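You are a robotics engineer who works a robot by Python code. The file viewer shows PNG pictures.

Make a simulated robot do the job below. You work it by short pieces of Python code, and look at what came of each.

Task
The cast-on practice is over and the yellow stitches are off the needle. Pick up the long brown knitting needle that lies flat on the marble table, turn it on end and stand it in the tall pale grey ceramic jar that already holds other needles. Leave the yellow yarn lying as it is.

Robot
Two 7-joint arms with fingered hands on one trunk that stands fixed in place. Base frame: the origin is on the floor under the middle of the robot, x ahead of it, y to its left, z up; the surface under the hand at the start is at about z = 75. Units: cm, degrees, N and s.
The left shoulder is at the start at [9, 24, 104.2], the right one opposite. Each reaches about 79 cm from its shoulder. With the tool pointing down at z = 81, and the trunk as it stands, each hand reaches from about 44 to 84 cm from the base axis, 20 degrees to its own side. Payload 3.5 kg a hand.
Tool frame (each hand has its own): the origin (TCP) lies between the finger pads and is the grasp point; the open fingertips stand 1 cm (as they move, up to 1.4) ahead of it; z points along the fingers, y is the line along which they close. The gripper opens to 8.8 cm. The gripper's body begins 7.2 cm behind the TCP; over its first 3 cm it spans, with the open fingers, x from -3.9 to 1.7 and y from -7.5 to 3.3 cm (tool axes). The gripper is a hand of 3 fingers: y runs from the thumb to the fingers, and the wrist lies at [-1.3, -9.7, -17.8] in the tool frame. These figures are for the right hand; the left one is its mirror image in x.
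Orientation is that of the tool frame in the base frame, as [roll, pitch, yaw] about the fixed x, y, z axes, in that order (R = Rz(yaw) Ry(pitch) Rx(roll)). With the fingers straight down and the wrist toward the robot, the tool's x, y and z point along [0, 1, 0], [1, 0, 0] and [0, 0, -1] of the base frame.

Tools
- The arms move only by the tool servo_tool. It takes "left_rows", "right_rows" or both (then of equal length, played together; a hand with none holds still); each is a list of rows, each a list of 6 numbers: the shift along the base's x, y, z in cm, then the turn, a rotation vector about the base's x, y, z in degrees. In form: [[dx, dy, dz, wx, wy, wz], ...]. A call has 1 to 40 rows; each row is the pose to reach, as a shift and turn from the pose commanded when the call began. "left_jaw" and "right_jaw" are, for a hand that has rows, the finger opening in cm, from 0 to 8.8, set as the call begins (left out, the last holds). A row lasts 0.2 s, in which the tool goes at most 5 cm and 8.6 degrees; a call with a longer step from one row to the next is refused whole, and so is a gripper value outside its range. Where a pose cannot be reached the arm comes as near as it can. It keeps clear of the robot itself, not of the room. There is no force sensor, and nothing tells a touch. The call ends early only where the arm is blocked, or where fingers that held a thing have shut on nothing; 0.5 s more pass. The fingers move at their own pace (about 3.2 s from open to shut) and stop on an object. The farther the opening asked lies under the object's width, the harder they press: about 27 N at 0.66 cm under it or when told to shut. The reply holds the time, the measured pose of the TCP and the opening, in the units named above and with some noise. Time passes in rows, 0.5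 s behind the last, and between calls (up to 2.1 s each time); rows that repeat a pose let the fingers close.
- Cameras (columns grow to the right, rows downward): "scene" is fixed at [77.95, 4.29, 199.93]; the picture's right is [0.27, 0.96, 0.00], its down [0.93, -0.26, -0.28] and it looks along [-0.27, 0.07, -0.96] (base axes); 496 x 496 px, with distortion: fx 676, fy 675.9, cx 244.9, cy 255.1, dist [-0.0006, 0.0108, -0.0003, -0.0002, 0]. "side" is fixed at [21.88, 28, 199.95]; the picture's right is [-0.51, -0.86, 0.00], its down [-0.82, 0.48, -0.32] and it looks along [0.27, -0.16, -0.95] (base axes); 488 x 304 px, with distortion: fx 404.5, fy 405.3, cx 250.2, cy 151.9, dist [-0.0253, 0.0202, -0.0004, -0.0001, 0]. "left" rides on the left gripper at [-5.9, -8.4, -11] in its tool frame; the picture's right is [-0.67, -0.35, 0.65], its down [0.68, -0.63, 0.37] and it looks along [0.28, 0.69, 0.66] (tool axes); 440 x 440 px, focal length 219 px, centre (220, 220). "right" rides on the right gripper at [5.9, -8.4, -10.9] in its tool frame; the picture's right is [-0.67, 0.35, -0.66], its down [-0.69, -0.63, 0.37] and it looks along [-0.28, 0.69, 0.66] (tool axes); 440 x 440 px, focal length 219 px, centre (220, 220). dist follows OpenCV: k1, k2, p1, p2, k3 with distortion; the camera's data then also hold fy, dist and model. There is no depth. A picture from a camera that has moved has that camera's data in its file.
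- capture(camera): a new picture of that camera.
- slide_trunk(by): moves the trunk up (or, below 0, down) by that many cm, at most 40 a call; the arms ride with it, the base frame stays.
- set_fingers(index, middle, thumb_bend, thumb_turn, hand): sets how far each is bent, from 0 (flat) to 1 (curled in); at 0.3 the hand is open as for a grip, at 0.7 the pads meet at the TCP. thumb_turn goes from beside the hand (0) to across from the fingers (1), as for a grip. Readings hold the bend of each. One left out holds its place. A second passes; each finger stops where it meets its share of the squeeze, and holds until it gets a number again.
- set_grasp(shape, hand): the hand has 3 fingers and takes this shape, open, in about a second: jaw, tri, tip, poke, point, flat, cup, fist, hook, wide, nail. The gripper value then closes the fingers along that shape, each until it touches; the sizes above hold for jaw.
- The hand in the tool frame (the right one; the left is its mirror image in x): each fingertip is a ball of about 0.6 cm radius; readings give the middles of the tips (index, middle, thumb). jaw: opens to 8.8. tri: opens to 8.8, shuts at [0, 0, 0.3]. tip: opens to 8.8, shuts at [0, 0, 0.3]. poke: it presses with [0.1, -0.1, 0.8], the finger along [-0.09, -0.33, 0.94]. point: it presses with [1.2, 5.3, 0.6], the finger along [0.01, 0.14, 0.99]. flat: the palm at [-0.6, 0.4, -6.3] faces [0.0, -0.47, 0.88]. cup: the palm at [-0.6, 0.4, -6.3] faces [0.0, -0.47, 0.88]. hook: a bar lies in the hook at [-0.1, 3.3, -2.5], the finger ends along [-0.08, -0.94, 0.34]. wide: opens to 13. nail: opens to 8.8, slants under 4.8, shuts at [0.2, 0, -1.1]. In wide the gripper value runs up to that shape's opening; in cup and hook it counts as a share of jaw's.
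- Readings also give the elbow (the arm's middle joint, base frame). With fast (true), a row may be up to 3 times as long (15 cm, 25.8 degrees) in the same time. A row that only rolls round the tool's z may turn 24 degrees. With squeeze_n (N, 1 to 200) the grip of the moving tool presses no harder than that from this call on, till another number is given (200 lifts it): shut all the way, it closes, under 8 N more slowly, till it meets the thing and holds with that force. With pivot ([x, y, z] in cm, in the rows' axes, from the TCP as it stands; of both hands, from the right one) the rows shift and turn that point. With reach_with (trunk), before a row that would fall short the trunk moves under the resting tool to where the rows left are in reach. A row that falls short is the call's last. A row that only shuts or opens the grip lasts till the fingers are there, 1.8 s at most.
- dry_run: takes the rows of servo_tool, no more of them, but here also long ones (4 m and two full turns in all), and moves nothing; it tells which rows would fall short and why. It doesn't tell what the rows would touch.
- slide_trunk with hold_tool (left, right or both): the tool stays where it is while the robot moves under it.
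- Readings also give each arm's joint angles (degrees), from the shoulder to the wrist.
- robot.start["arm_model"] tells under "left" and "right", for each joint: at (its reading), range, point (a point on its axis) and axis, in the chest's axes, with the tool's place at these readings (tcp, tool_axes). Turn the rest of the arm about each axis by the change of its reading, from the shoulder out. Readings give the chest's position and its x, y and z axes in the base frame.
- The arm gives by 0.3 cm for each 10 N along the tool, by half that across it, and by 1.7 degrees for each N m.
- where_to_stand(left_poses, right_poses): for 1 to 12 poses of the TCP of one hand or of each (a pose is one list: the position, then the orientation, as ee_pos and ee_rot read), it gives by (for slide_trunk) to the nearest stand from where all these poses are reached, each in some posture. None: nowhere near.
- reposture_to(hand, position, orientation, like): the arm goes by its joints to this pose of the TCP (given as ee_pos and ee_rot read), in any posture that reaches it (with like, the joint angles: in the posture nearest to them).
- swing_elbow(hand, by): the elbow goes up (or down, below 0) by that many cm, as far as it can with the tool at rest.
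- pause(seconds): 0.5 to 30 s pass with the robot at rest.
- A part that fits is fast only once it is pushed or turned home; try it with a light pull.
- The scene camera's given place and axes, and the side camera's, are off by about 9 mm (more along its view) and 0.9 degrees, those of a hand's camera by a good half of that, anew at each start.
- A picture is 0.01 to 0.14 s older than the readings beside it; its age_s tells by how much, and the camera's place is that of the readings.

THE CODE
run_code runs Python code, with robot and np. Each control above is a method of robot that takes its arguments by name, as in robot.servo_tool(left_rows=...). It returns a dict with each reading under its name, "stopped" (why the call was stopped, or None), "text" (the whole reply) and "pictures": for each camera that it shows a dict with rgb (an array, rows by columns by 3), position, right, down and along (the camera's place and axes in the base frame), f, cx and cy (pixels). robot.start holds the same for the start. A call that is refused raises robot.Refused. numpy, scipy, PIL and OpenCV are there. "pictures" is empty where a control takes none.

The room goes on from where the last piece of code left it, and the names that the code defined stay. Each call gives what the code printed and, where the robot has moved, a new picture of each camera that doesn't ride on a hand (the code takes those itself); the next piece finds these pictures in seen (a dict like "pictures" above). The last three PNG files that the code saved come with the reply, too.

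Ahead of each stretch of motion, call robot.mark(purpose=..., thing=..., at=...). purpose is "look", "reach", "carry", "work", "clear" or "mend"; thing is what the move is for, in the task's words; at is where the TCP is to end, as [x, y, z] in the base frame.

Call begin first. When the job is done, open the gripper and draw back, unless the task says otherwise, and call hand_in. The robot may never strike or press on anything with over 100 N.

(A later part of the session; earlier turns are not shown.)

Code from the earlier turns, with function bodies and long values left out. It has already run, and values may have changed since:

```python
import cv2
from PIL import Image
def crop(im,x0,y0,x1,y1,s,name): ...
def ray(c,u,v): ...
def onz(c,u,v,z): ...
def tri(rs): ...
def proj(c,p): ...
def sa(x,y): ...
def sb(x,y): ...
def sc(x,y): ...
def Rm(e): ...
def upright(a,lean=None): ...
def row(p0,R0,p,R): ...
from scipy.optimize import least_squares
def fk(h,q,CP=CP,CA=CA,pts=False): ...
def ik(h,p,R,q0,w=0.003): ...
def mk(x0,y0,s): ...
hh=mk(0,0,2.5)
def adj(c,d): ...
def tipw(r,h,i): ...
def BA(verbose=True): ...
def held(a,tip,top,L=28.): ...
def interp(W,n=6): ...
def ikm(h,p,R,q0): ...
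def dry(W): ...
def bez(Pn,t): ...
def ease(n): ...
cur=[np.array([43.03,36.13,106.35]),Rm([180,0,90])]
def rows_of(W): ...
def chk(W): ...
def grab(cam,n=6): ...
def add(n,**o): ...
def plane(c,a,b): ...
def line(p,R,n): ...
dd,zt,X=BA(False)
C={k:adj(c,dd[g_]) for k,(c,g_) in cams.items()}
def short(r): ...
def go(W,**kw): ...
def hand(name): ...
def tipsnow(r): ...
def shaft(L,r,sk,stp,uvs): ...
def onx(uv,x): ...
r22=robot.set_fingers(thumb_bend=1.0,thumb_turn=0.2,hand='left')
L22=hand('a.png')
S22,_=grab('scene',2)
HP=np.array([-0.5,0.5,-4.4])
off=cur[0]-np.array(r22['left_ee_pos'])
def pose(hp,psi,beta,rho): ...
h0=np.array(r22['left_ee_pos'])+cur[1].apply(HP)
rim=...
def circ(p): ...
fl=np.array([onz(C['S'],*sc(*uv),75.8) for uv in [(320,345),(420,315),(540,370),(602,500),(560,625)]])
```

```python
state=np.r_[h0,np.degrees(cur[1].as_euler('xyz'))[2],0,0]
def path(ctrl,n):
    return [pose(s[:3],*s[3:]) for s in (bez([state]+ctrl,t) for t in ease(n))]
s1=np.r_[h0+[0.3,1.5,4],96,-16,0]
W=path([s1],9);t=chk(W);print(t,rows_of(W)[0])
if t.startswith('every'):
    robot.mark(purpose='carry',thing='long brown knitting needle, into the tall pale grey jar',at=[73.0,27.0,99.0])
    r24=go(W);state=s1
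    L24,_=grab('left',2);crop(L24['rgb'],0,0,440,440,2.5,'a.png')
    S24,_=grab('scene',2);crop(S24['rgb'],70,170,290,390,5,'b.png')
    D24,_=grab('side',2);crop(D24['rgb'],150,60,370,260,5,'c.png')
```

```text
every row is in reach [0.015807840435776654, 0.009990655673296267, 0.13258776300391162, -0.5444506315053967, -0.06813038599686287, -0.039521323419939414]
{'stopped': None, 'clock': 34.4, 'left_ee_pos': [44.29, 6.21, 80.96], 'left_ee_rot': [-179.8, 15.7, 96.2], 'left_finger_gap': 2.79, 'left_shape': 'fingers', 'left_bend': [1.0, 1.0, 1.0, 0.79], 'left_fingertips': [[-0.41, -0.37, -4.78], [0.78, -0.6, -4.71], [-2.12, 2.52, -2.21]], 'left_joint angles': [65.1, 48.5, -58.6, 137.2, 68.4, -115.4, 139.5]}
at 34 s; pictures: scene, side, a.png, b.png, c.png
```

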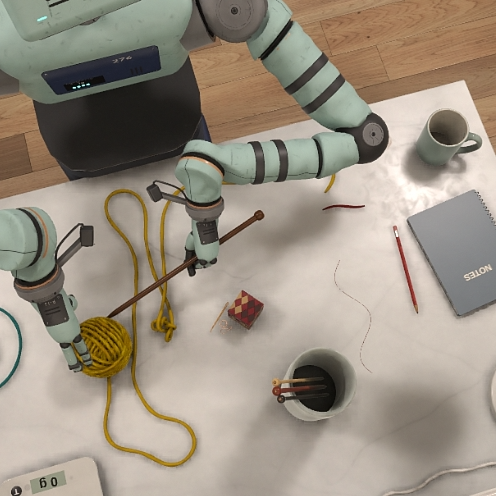

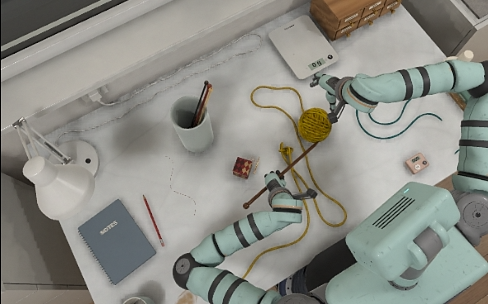

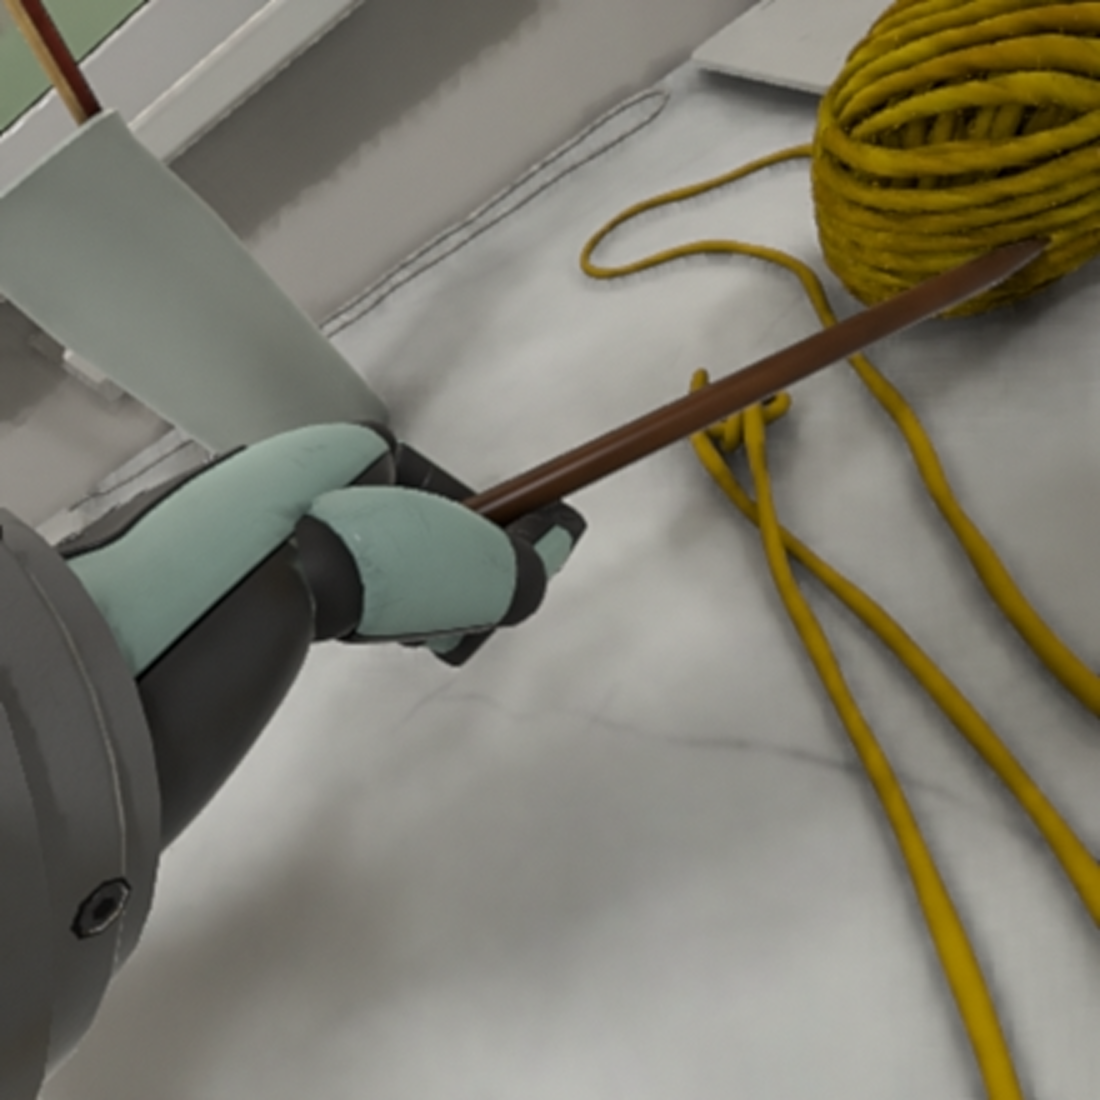

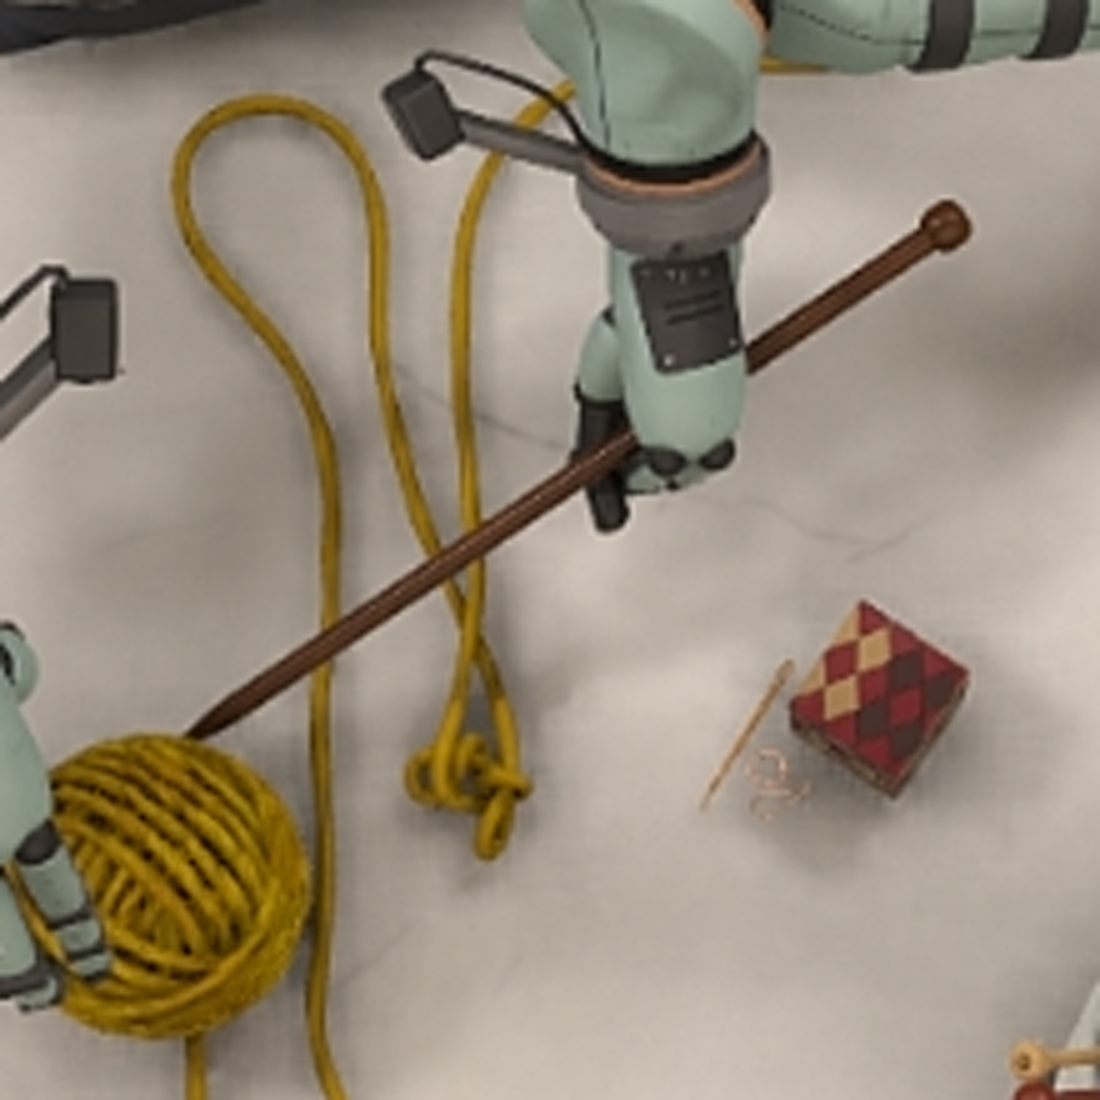

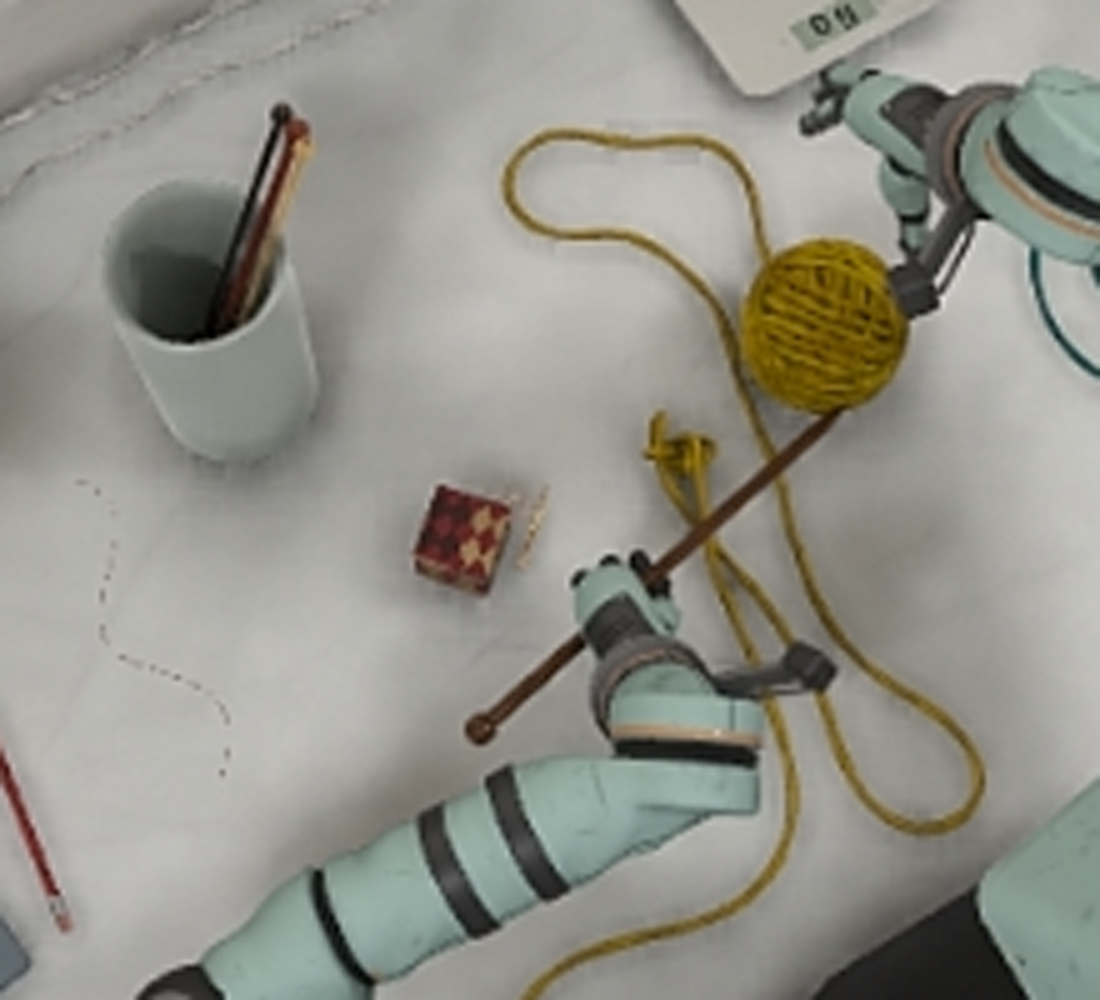

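```python
def ends(r,L,sk,dk,stp,dtp,ltp=None,lk=None):
    c=adj(L,dd['L']);Rt=Rm(r['left_ee_rot']);pt=np.array(r['left_ee_pos'])
    kn,e1=tri([ray(cc,*uv) for cc,uv in((C['S'],sk),(C['D'],dk),(c,lk)) if uv is not None])
    tp,e2=tri([ray(cc,*uv) for cc,uv in((C['S'],stp),(C['D'],dtp),(c,ltp)) if uv is not None])
    a=Rt.inv().apply(tp-pt);k=Rt.inv().apply(kn-pt);b=(k-a)/np.linalg.norm(k-a);u=Rt.apply(b)
    print('knob',kn,e1,'tip',tp,e2,'len',np.linalg.norm(kn-tp))
    print('tool: tip',a,'knob',k,'at x=0',a-b*a[0]/b[0],'dist',-a[0]/b[0],'dir',b,'theta',np.degrees(np.arcsin(u[2])),'az',np.degrees(np.arctan2(u[1],u[0])))
    return a,k
a24,k24=ends(r24,L24,sa(945,227),sb(480,729),sa(180,741),sb(846,406),hh(1050,241))
print(tipsnow(r24))
L25=hand('a.png');crop(L25['rgb'],0,0,440,440,2.5,'b.png')
R25,_=grab('right',2);crop(R25['rgb'],0,200,220,420,5,'c.png')
```

```text
knob [41.91 18.96 89.47] [0.08, 0.08] tip [ 50.02 -12.03  79.07] [0.16, 0.09, 0.08] len 33.67167622073324
tool: tip [-17.54   3.75   6.88] knob [ 10.14  -1.03 -11.68] at x=0 [ 0.    0.72 -4.88] dist 21.331267414183102 dir [ 0.82 -0.14 -0.55] theta 17.988082297845956 az 104.66867132432718
[[-0.27 -0.5  -4.85]
 [ 0.92 -0.68 -4.76]
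 [-2.05  2.47 -2.18]]
at 34 s; pictures: scene, side, a.png, b.png, c.png
```

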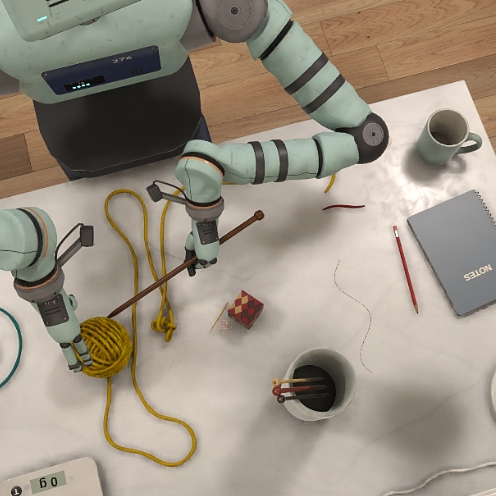

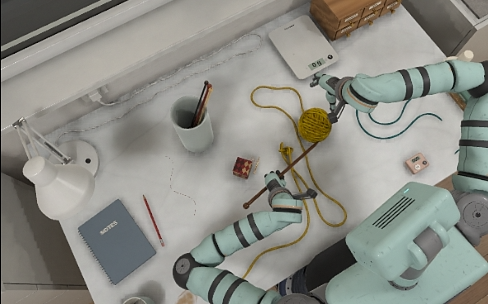

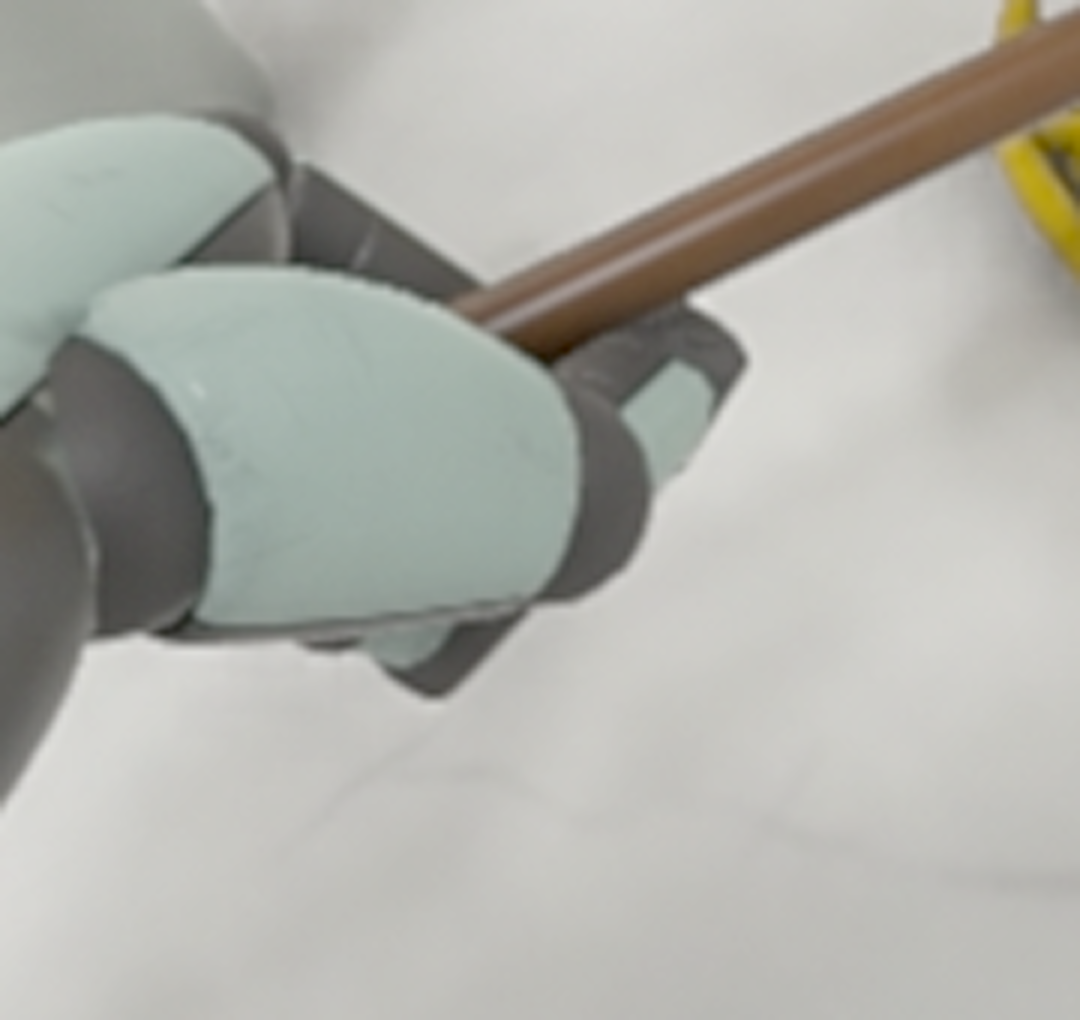

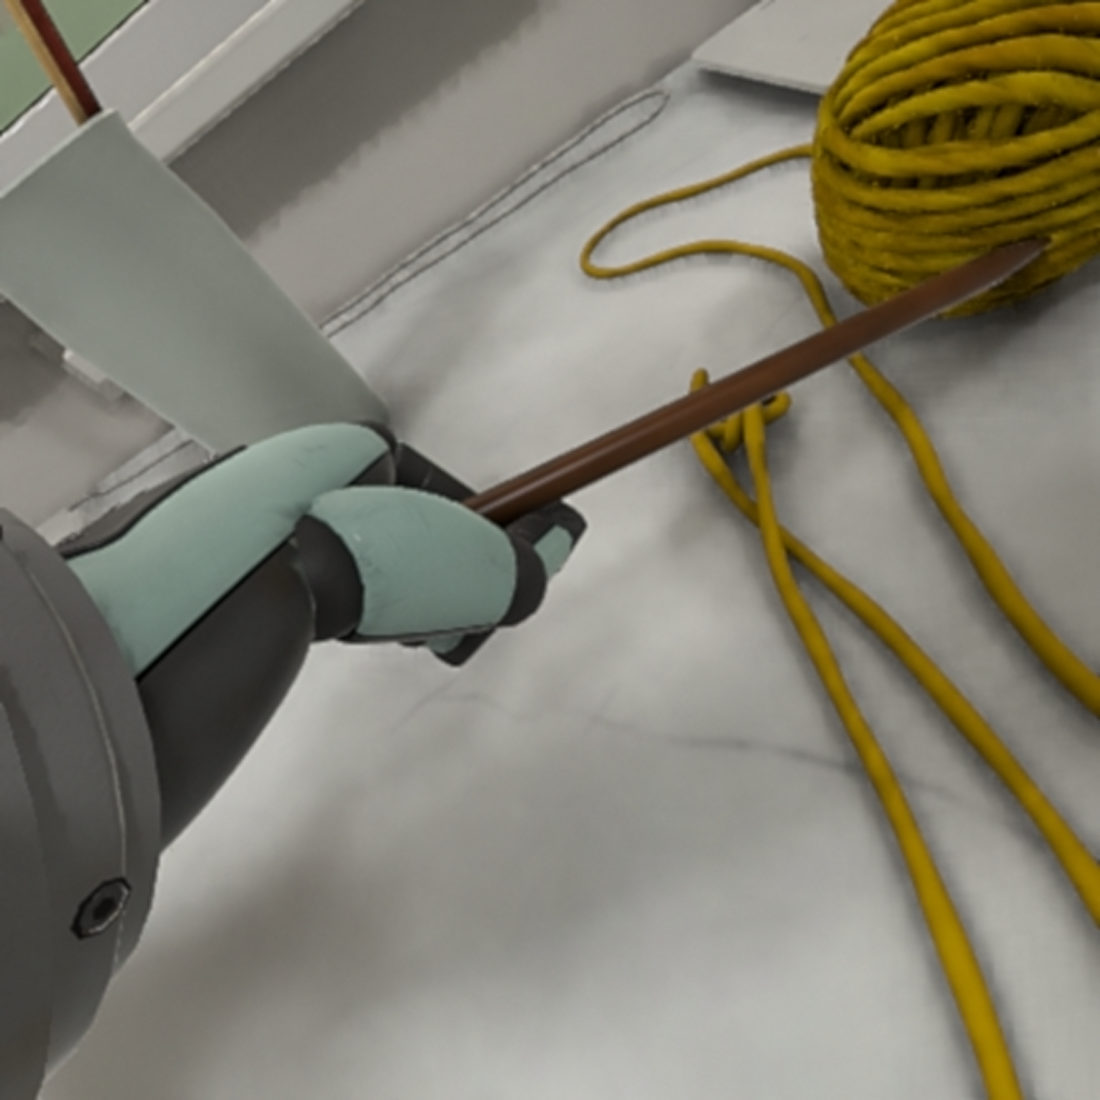

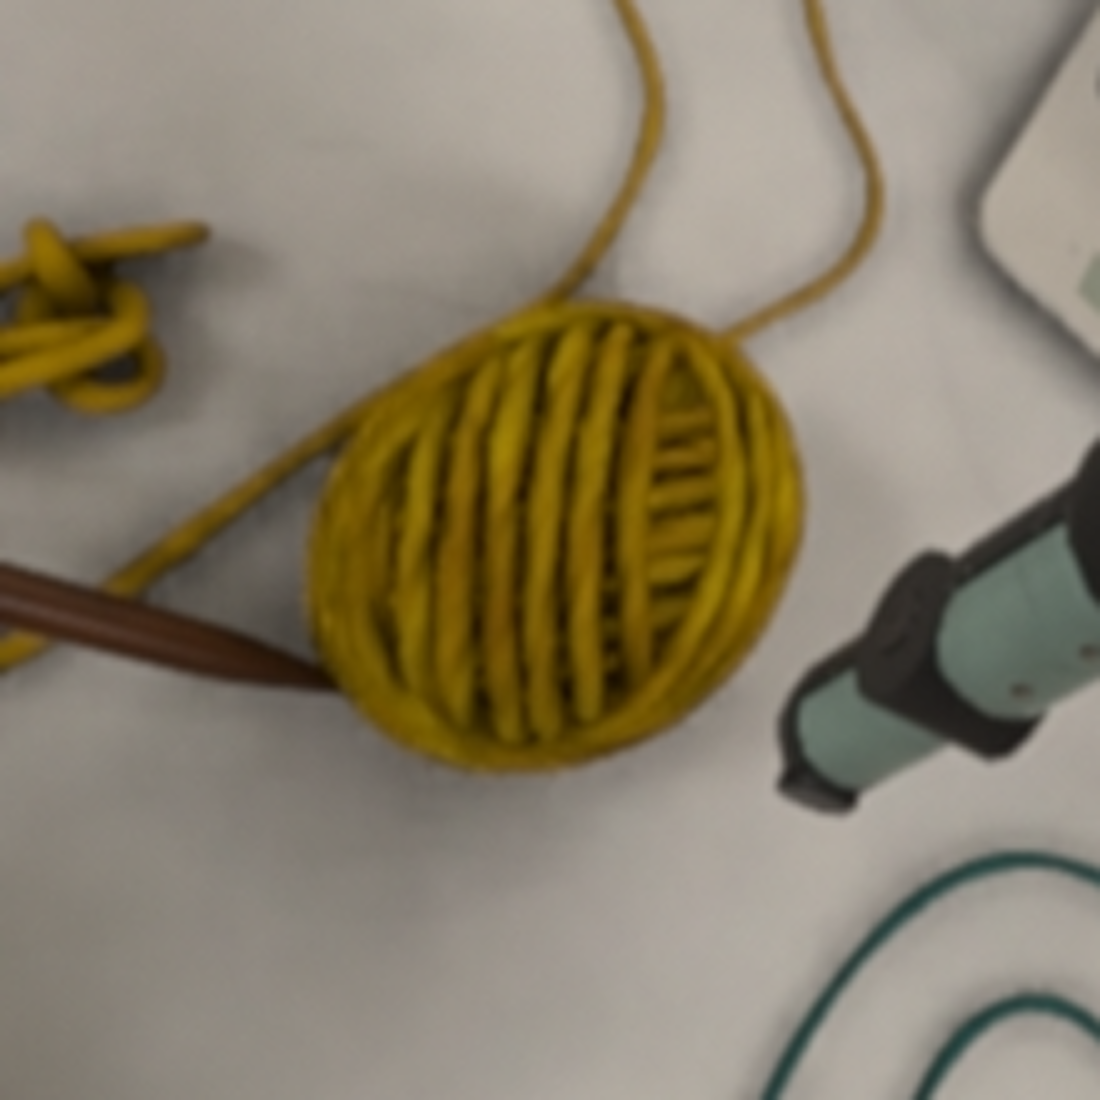

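```python
s2_=np.r_[56,30,101,84,-14,32.]
W=path([state+[-2,8,3,-9,-1,0],np.r_[48,24,96,84,-17,8.],s2_],20)
t=chk(W);print(t)
for p,R in W[::2]:print(p-off+R.apply(a24),p-off+R.apply(k24))
if t.startswith('every'):
    r26=go(W);state=s2_
    L26,_=grab('left',2);crop(L26['rgb'],0,0,440,440,2.5,'a.png')
    S26,_=grab('scene',2);crop(S26['rgb'],230,180,480,430,4,'b.png')
    D26,_=grab('side',2);crop(D26['rgb'],60,50,280,250,5,'c.png')
```

```text
every row is in reach
[ 49.75 -11.81  79.16] [41.79 19.27 89.37]
[ 49.07 -10.65  79.75] [41.82 20.64 89.87]
[48.3  -8.49 80.98] [42.1  23.07 90.94]
[48.13 -5.55 82.9 ] [42.81 26.24 92.63]
[49.06 -2.13 85.43] [44.06 29.8  94.86]
[51.22  1.41 88.33] [45.75 33.39 97.36]
[54.32  4.71 91.31] [47.67 36.63 99.74]
[57.75  7.49 94.02] [ 49.54  39.24 101.67]
[60.73  9.52 96.14] [ 51.07  41.05 102.94]
[62.51 10.61 97.35] [ 51.96  41.98 103.55]
{'stopped': None, 'clock': 38.8, 'left_ee_pos': [57.99, 29.52, 97.04], 'left_ee_rot': [148.2, 14.0, 84.2], 'left_finger_gap': 2.71, 'left_shape': 'fingers', 'left_bend': [1.0, 1.0, 1.0, 0.79], 'left_fingertips': [[-0.41, -0.37, -4.78], [0.78, -0.6, -4.71], [-2.03, 2.63, -2.43]], 'left_joint angles': [40.6, 94.1, -21.5, 125.1, 49.3, -44.8, 90.5]}
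at 39 s; pictures: scene, side, a.png, b.png, c.png
```

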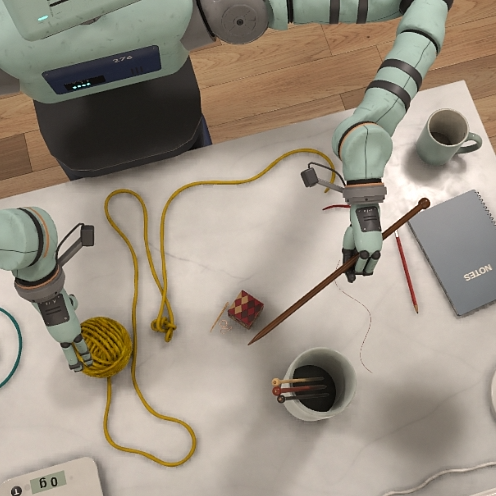

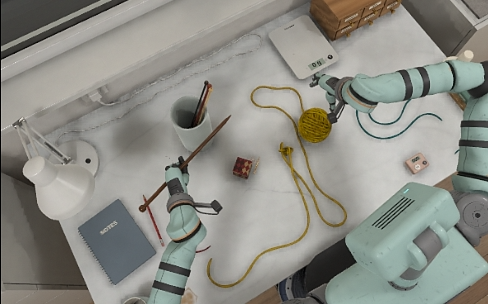

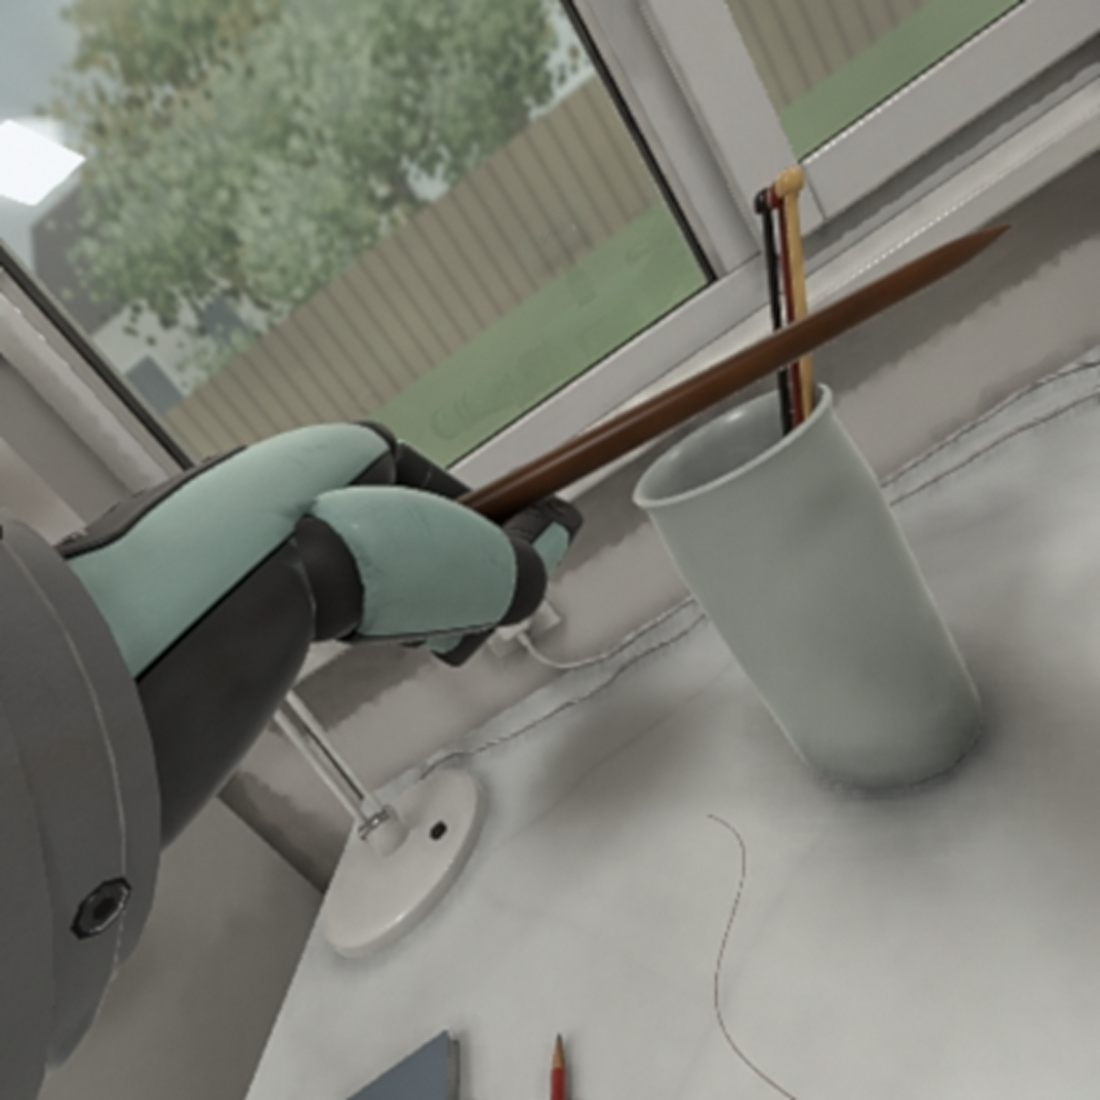

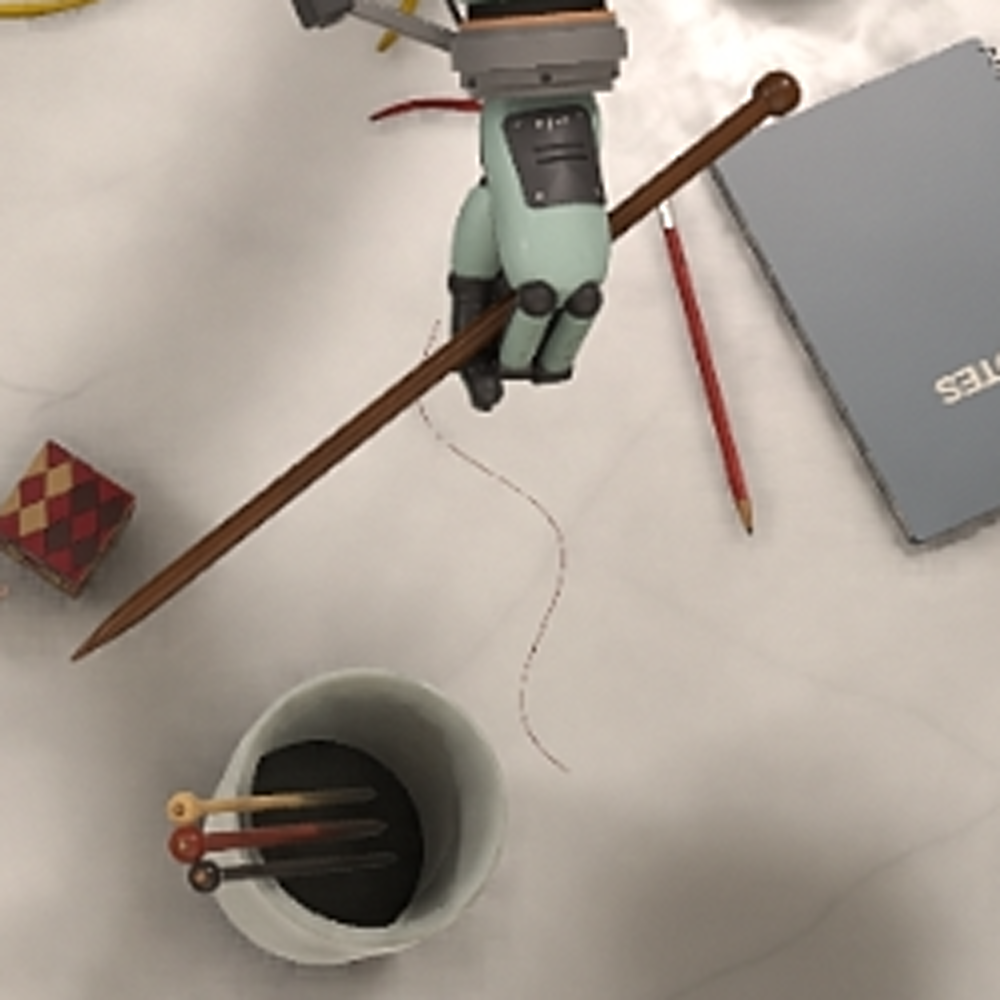

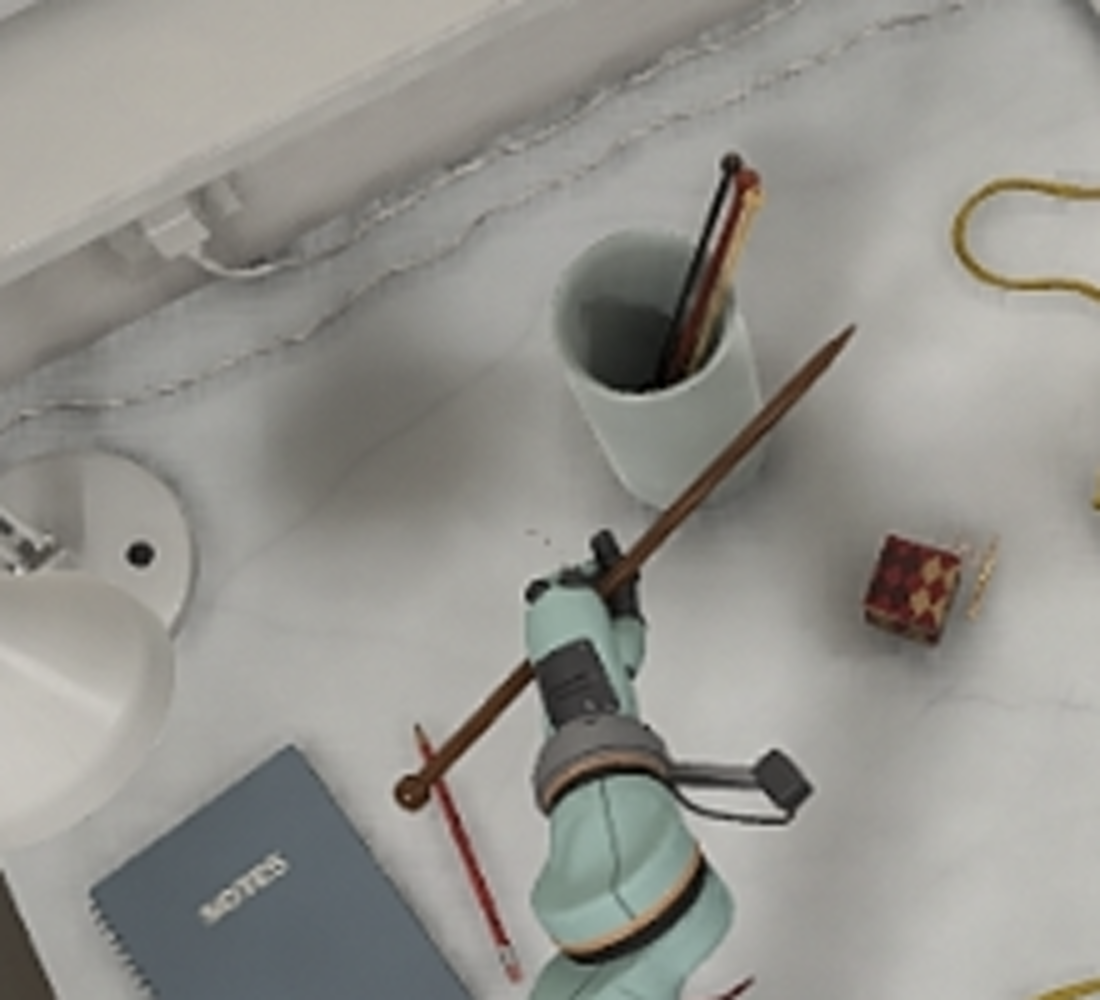

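```python
s5=mk(230,180,4);d5=mk(60,50,5)
a26,k26=ends(r26,L26,s5(777,94),d5(413,791),s5(71,661),d5(856,323),hh(1014,227))
cL=adj(L26,dd['L'])
print('tan',tri([ray(C['S'],*sc(182,436)),ray(cL,*hh(789,183))]),'black',tri([ray(C['S'],*sc(216,553)),ray(cL,*hh(765,200))]))
b=(k26-a26)/np.linalg.norm(k26-a26)
for x in (-3,-2.3,-1.5,-0.6,0,0.9,1.5,2.4):print(a26+b*(x-a26[0])/b[0])
for f in r26['left_fingertips']:
    d=a26-np.array(f);d-=b*(d@b);print('  tip->axis',d,np.linalg.norm(d))
im=cv2.resize(L26['rgb'],None,fx=2.5,fy=2.5,interpolation=cv2.INTER_CUBIC)
for z,rr in((94.4,5.3),(75.0,5.3)):
    for t in np.linspace(0,2*np.pi,40):
        uv=(proj(cL,[72.2+rr*np.cos(t),20.4+rr*np.sin(t),z])+.5)*2.5-.5
        cv2.circle(im,tuple(int(round(v)) for v in uv),2,(255,0,0),-1)
Image.fromarray(im).save('a.png')
crop((255*(S26['rgb']/255.)**0.6).astype(np.uint8),320,200,410,300,10,'b.png')
```

```text
knob [ 51.33  41.89 103.64] [0.01, 0.01] tip [64.16 10.57 98.03] [0.07, 0.12, 0.17] len 34.305581657444165
tool: tip [-17.92   5.03   7.18] knob [  9.69  -1.84 -11.98] at x=0 [ 0.    0.57 -5.26] dist 22.267173696548575 dir [ 0.8  -0.2  -0.56] theta 9.414774596190336 az 112.27967892483231
tan (array([ 71.03,  12.71, 103.41]), [0.06, 0.06]) black (array([ 73.45,  12.74, 103.44]), [0.04, 0.04])
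[-3.    1.32 -3.18]
[-2.3   1.14 -3.66]
[-1.5   0.95 -4.22]
[-0.6   0.72 -4.84]
[ 0.    0.57 -5.26]
[ 0.9   0.35 -5.88]
[ 1.5  0.2 -6.3]
[ 2.4  -0.02 -6.93]
  tip->axis [ 0.08  1.02 -0.25] 1.0579485830264448
  tip->axis [-0.33  1.06 -0.86] 1.4062940889654973
  tip->axis [-0.89 -1.33 -0.8 ] 1.7921870983251855
at 39 s; pictures: a.png, b.png
```

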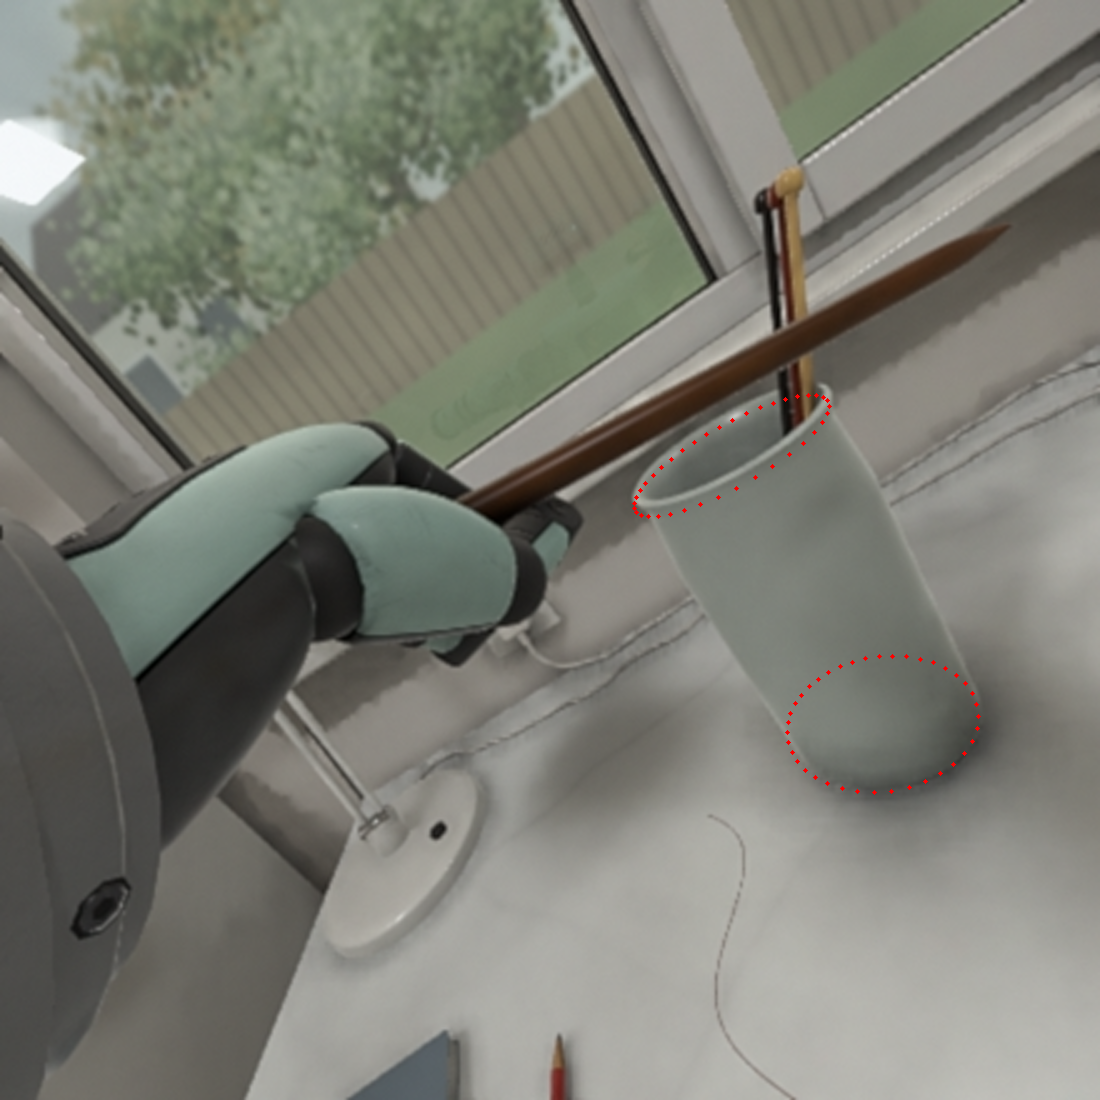

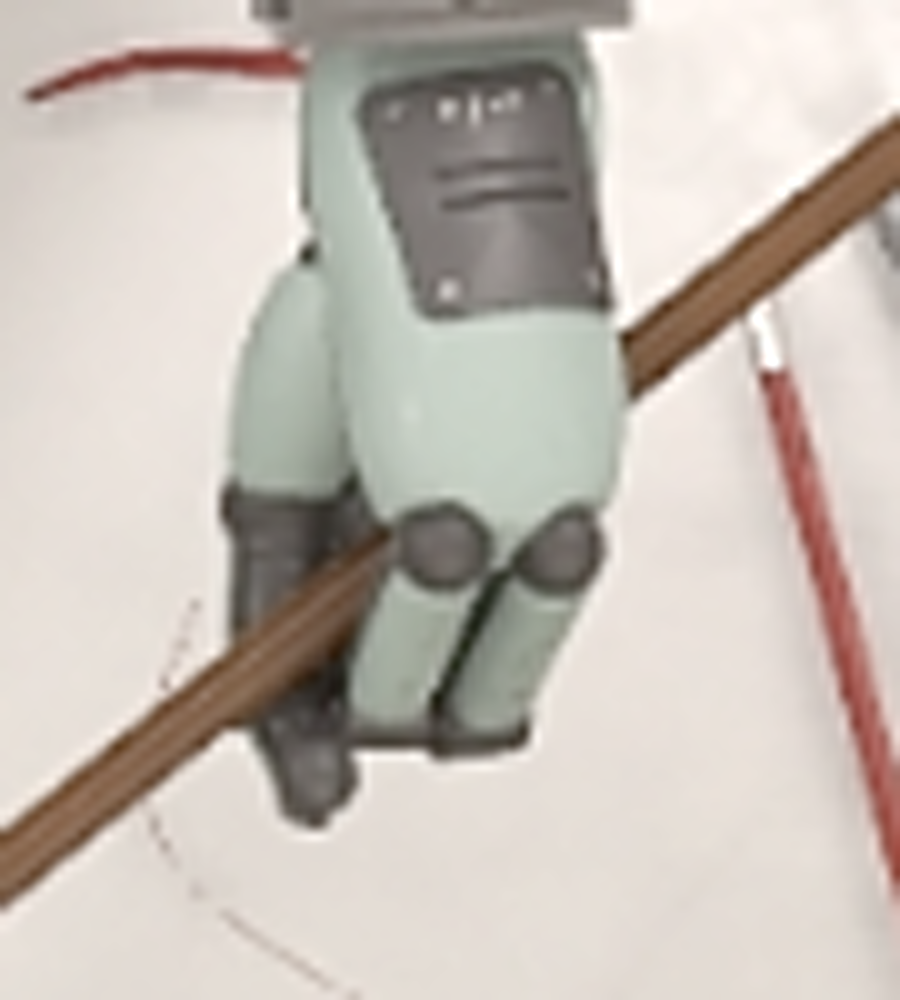

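```python
JC=np.array([72.2,20.4]);ZR=94.9;ZF=75.8
off=cur[0]-np.array(r26['left_ee_pos']);print(off)
H=a26-b*a26[0]/b[0];DT=-a26[0]/b[0]
Rnow=Rm(r26['left_ee_rot']);u=Rnow.apply(b);az0=np.degrees(np.arctan2(u[1],u[0]));th0=np.degrees(np.arcsin(u[2]))
def NF(az,th,ph=0):return Rm([ph,-th,az])
RN=NF(az0,th0).inv()*cur[1]
def npose(tip,az,th,ph=0):   # tip: where the point is if it has not slid
    R=NF(az,th,ph)*RN;hold=np.array(tip)+DT*NF(az,th).apply([1,0,0])
    return hold-R.apply(H)+off,R
tt=np.linspace(0,2*np.pi,240)
rimpts=np.concatenate([np.c_[JC[0]+r_*np.cos(tt),JC[1]+r_*np.sin(tt),np.full(240,ZR)] for r_ in(4.73,5.0,5.3)])
others=[(np.array([70.55,23.5,75.8]),X['tan']),(np.array([72.2,23.5,75.8]),X['red']),(np.array([73.6,23.5,75.8]),X['black'])]
opts=np.concatenate([a+(k-a)*np.linspace(0,1,150)[:,None] for a,k in others])
def dseg(P_,a,k):
    v=k-a;t=np.clip((P_-a)@v/(v@v),0,1);return np.linalg.norm(P_-a-t[:,None]*v,axis=1).min()
AZ=138;e_=np.array([np.cos(np.radians(AZ)),np.sin(np.radians(AZ))]);n_=np.array([e_[1],-e_[0]]);d_=2.4
Pw=JC+d_*n_-np.sqrt(4.65**2-d_**2)*e_;print(Pw)
def ins(th,clear=0.6):
    u=NF(AZ,th).apply([1,0,0])
    for z in np.arange(ZR,ZF-0.01,-0.05):
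        w=np.r_[Pw,z]
        if dseg(rimpts,w+4*u,w+34*u)<0.5+clear:break
    D=np.interp(th,[20,45,72],[23.2,24,26.4])
    return w+(D-DT)*u,z
tip0=np.array(r26['left_ee_pos'])+Rnow.apply(a26)
def stage1(t):
    tp=bez([tip0,[64.5,20,98.5],[71,24,98.5],ins(28)[0]],t)
    return tp,az0+(AZ-az0)*(1-(1-t)**1.6),th0+(28-th0)*t**3
q=np.array(r26['left_joint angles'])
def report(tp,az,th,ph=0):
    global q
    p,R=npose(tp,az,th,ph);u=NF(az,th).apply([1,0,0]);k=tp+34.3*u
    q,e=ikm('left',p,R,q)
    with np.printoptions(precision=1):print(round(th),'tip',tp,'knob',k,'rim',round(dseg(rimpts,tp,k),1),'oth',round(dseg(opts,tp,k),1),'wrist',p+R.apply([1.3,-9.7,-17.8]),'cam',p+R.apply([-5.9,-8.4,-11]),'thumb',p-off+R.apply(r26['left_fingertips'][2]),q.round())
    return p,R
W1=[report(*stage1(t)) for t in ease(16)]
W2=[report(ins(th)[0],AZ,th) for th in np.linspace(32,72,9)]
print(chk(W1+W2))
```

```text
[ 0.1  -0.07 -0.18]
[76.77 19.52]
9 tip [64.2 10.9 98. ] knob [ 51.1  42.1 103.7] rim 7.0 oth 7.7 wrist [ 40.7  35.1 106.2] cam [ 44.6  26.4 103. ] thumb [ 58.7  28.6 100.9] [ 40.  93. -22. 124.  48. -44.  90.]
9 tip [64.2 11.8 98.1] knob [ 50.5  42.7 103.7] rim 6.7 oth 7.3 wrist [ 40.3  35.4 106.3] cam [ 44.3  26.9 103.1] thumb [ 58.4  29.3 100.9] [ 38.  95. -20. 125.  47. -44.  93.]
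9 tip [64.4 13.  98.1] knob [ 49.6  43.5 103.8] rim 6.1 oth 6.8 wrist [ 39.6  35.9 106.3] cam [ 44.   27.5 103.1] thumb [ 57.9  30.4 101. ] [ 34.  98. -18. 126.  45. -44.  96.]
9 tip [64.7 14.6 98.2] knob [ 48.7  44.3 103.8] rim 5.3 oth 6.2 wrist [ 39.   36.3 106.4] cam [ 43.8  28.1 103.2] thumb [ 57.5  31.6 101.1] [ 30. 100. -15. 126.  43. -44. 101.]
10 tip [65.3 16.2 98.2] knob [ 47.8  45.2 104. ] rim 4.3 oth 5.8 wrist [ 38.6  36.7 106.5] cam [ 43.7  28.7 103.3] thumb [ 57.3  32.9 101.1] [ 27. 103. -13. 127.  42. -45. 106.]
10 tip [66.1 17.8 98.2] knob [ 47.2  45.8 104.1] rim 3.5 oth 5.6 wrist [ 38.4  36.9 106.7] cam [ 43.9  29.2 103.4] thumb [ 57.3  34.1 101.2] [ 25. 105. -12. 127.  41. -47. 109.]
11 tip [67.1 19.2 98. ] knob [ 46.9  46.2 104.3] rim 3.1 oth 5.6 wrist [ 38.6  36.8 106.9] cam [ 44.4  29.4 103.5] thumb [ 57.5  35.  101.3] [ 27. 104. -13. 126.  44. -51. 109.]
12 tip [68.3 20.3 97.7] knob [ 47.   46.3 104.7] rim 2.9 oth 5.6 wrist [ 39.1  36.4 107.1] cam [ 45.3  29.4 103.6] thumb [ 58.1  35.6 101.3] [ 31. 101. -15. 126.  47. -57. 107.]
13 tip [69.7 21.1 97.2] knob [ 47.4  46.  105.1] rim 2.8 oth 5.7 wrist [ 40.   35.8 107.5] cam [ 46.4  29.1 103.7] thumb [ 58.8  35.8 101.3] [ 36.  97. -17. 125.  51. -64. 105.]
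15 tip [71.  21.5 96.6] knob [ 48.1  45.4 105.6] rim 2.4 oth 5.7 wrist [ 41.2  34.8 108. ] cam [ 47.6  28.5 103.8] thumb [ 59.8  35.8 101.3] [ 43.  93. -20. 123.  54. -72. 103.]
18 tip [72.4 21.6 95.8] knob [ 49.1  44.5 106.3] rim 2.0 oth 5.6 wrist [ 42.5  33.7 108.5] cam [ 49.   27.7 103.9] thumb [ 60.9  35.4 101.3] [ 49.  88. -24. 121.  57. -79. 101.]
21 tip [73.6 21.4 94.9] knob [ 50.2  43.5 106.9] rim 1.6 oth 5.0 wrist [ 43.9  32.5 109. ] cam [ 50.4  26.7 104. ] thumb [ 62.   34.7 101.2] [ 54.  84. -26. 119.  60. -86.  99.]
23 tip [74.6 21.1 94. ] knob [ 51.4  42.4 107.6] rim 1.3 oth 4.5 wrist [ 45.3  31.2 109.5] cam [ 51.7  25.7 104.1] thumb [ 63.1  34.  101.2] [ 59.  80. -29. 117.  62. -92.  98.]
26 tip [75.3 20.7 93.2] knob [ 52.4  41.4 108.1] rim 1.2 oth 4.1 wrist [ 46.5  30.2 109.9] cam [ 52.8  24.8 104.2] thumb [ 64.   33.3 101.1] [ 62.  77. -31. 114.  63. -96.  97.]
27 tip [75.8 20.3 92.7] knob [ 53.2  40.7 108.4] rim 1.1 oth 3.9 wrist [ 47.3  29.4 110.1] cam [ 53.5  24.2 104.2] thumb [ 64.6  32.8 101.1] [ 65.  75. -33. 113.  64. -99.  96.]
28 tip [76.  20.2 92.5] knob [ 53.5  40.5 108.6] rim 1.1 oth 3.9 wrist [ 47.7  29.2 110.2] cam [ 53.7  24.  104.2] thumb [ 64.9  32.6 101. ] [  66.   74.  -33.  112.   64. -100.   96.]
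32 tip [75.9 20.3 91.9] knob [ 54.3  39.7 110.1] rim 1.1 oth 3.7 wrist [ 48.6  28.3 111.5] cam [ 54.3  23.5 104.9] thumb [ 65.3  32.2 101.6] [  70.   73.  -35.  110.   68. -105.   94.]
37 tip [75.9 20.3 91.2] knob [ 55.5  38.6 111.8] rim 1.1 oth 3.5 wrist [ 49.9  27.1 113. ] cam [ 55.2  22.7 105.8] thumb [ 65.9  31.7 102.3] [  74.   70.  -37.  106.   72. -111.   92.]
42 tip [75.9 20.3 90.3] knob [ 56.9  37.4 113.3] rim 1.1 oth 3.3 wrist [ 51.4  25.8 114.2] cam [ 56.2  21.8 106.4] thumb [ 66.7  31.  102.7] [  79.   67.  -39.  102.   75. -116.   90.]
47 tip [75.8 20.4 89.4] knob [ 58.4  36.  114.5] rim 1.1 oth 3.1 wrist [ 52.9  24.4 115.1] cam [ 57.2  20.9 106.8] thumb [ 67.4  30.3 102.9] [  83.   64.  -42.   98.   78. -121.   88.]
52 tip [75.7 20.5 88.5] knob [ 60.   34.6 115.5] rim 1.1 oth 2.8 wrist [ 54.5  23.  115.7] cam [ 58.3  19.9 107. ] thumb [ 68.2  29.6 103. ] [  87.   61.  -45.   93.   80. -126.   86.]
57 tip [75.6 20.5 87.1] knob [ 61.7  33.  115.9] rim 1.1 oth 2.5 wrist [ 56.3  21.4 115.8] cam [ 59.5  18.9 106.7] thumb [ 69.2  28.8 102.7] [  90.   57.  -47.   88.   81. -129.   84.]
62 tip [75.6 20.5 85.4] knob [ 63.7  31.3 115.6] rim 1.1 oth 2.2 wrist [ 58.2  19.7 115.3] cam [ 60.8  17.7 105.8] thumb [ 70.2  27.8 101.7] [  93.   53.  -50.   82.   81. -130.   82.]
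67 tip [75.7 20.5 82.6] knob [ 65.7  29.5 114.2] rim 1.1 oth 1.8 wrist [ 60.3  17.8 113.5] cam [ 62.2  16.4 103.8] thumb [71.3 26.8 99.7] [  94.   49.  -54.   76.   79. -130.   79.]
72 tip [75.8 20.4 95.2] knob [ 67.9  27.5 127.8] rim 1.1 oth 4.7 wrist [ 62.4  15.9 126.8] cam [ 63.7  15.  116.9] thumb [ 72.6  25.7 112.8] [ 113.   40.  -54.   50.   80. -134.   62.]
every row is in reach
at 39 s; pictures: scene, side
```

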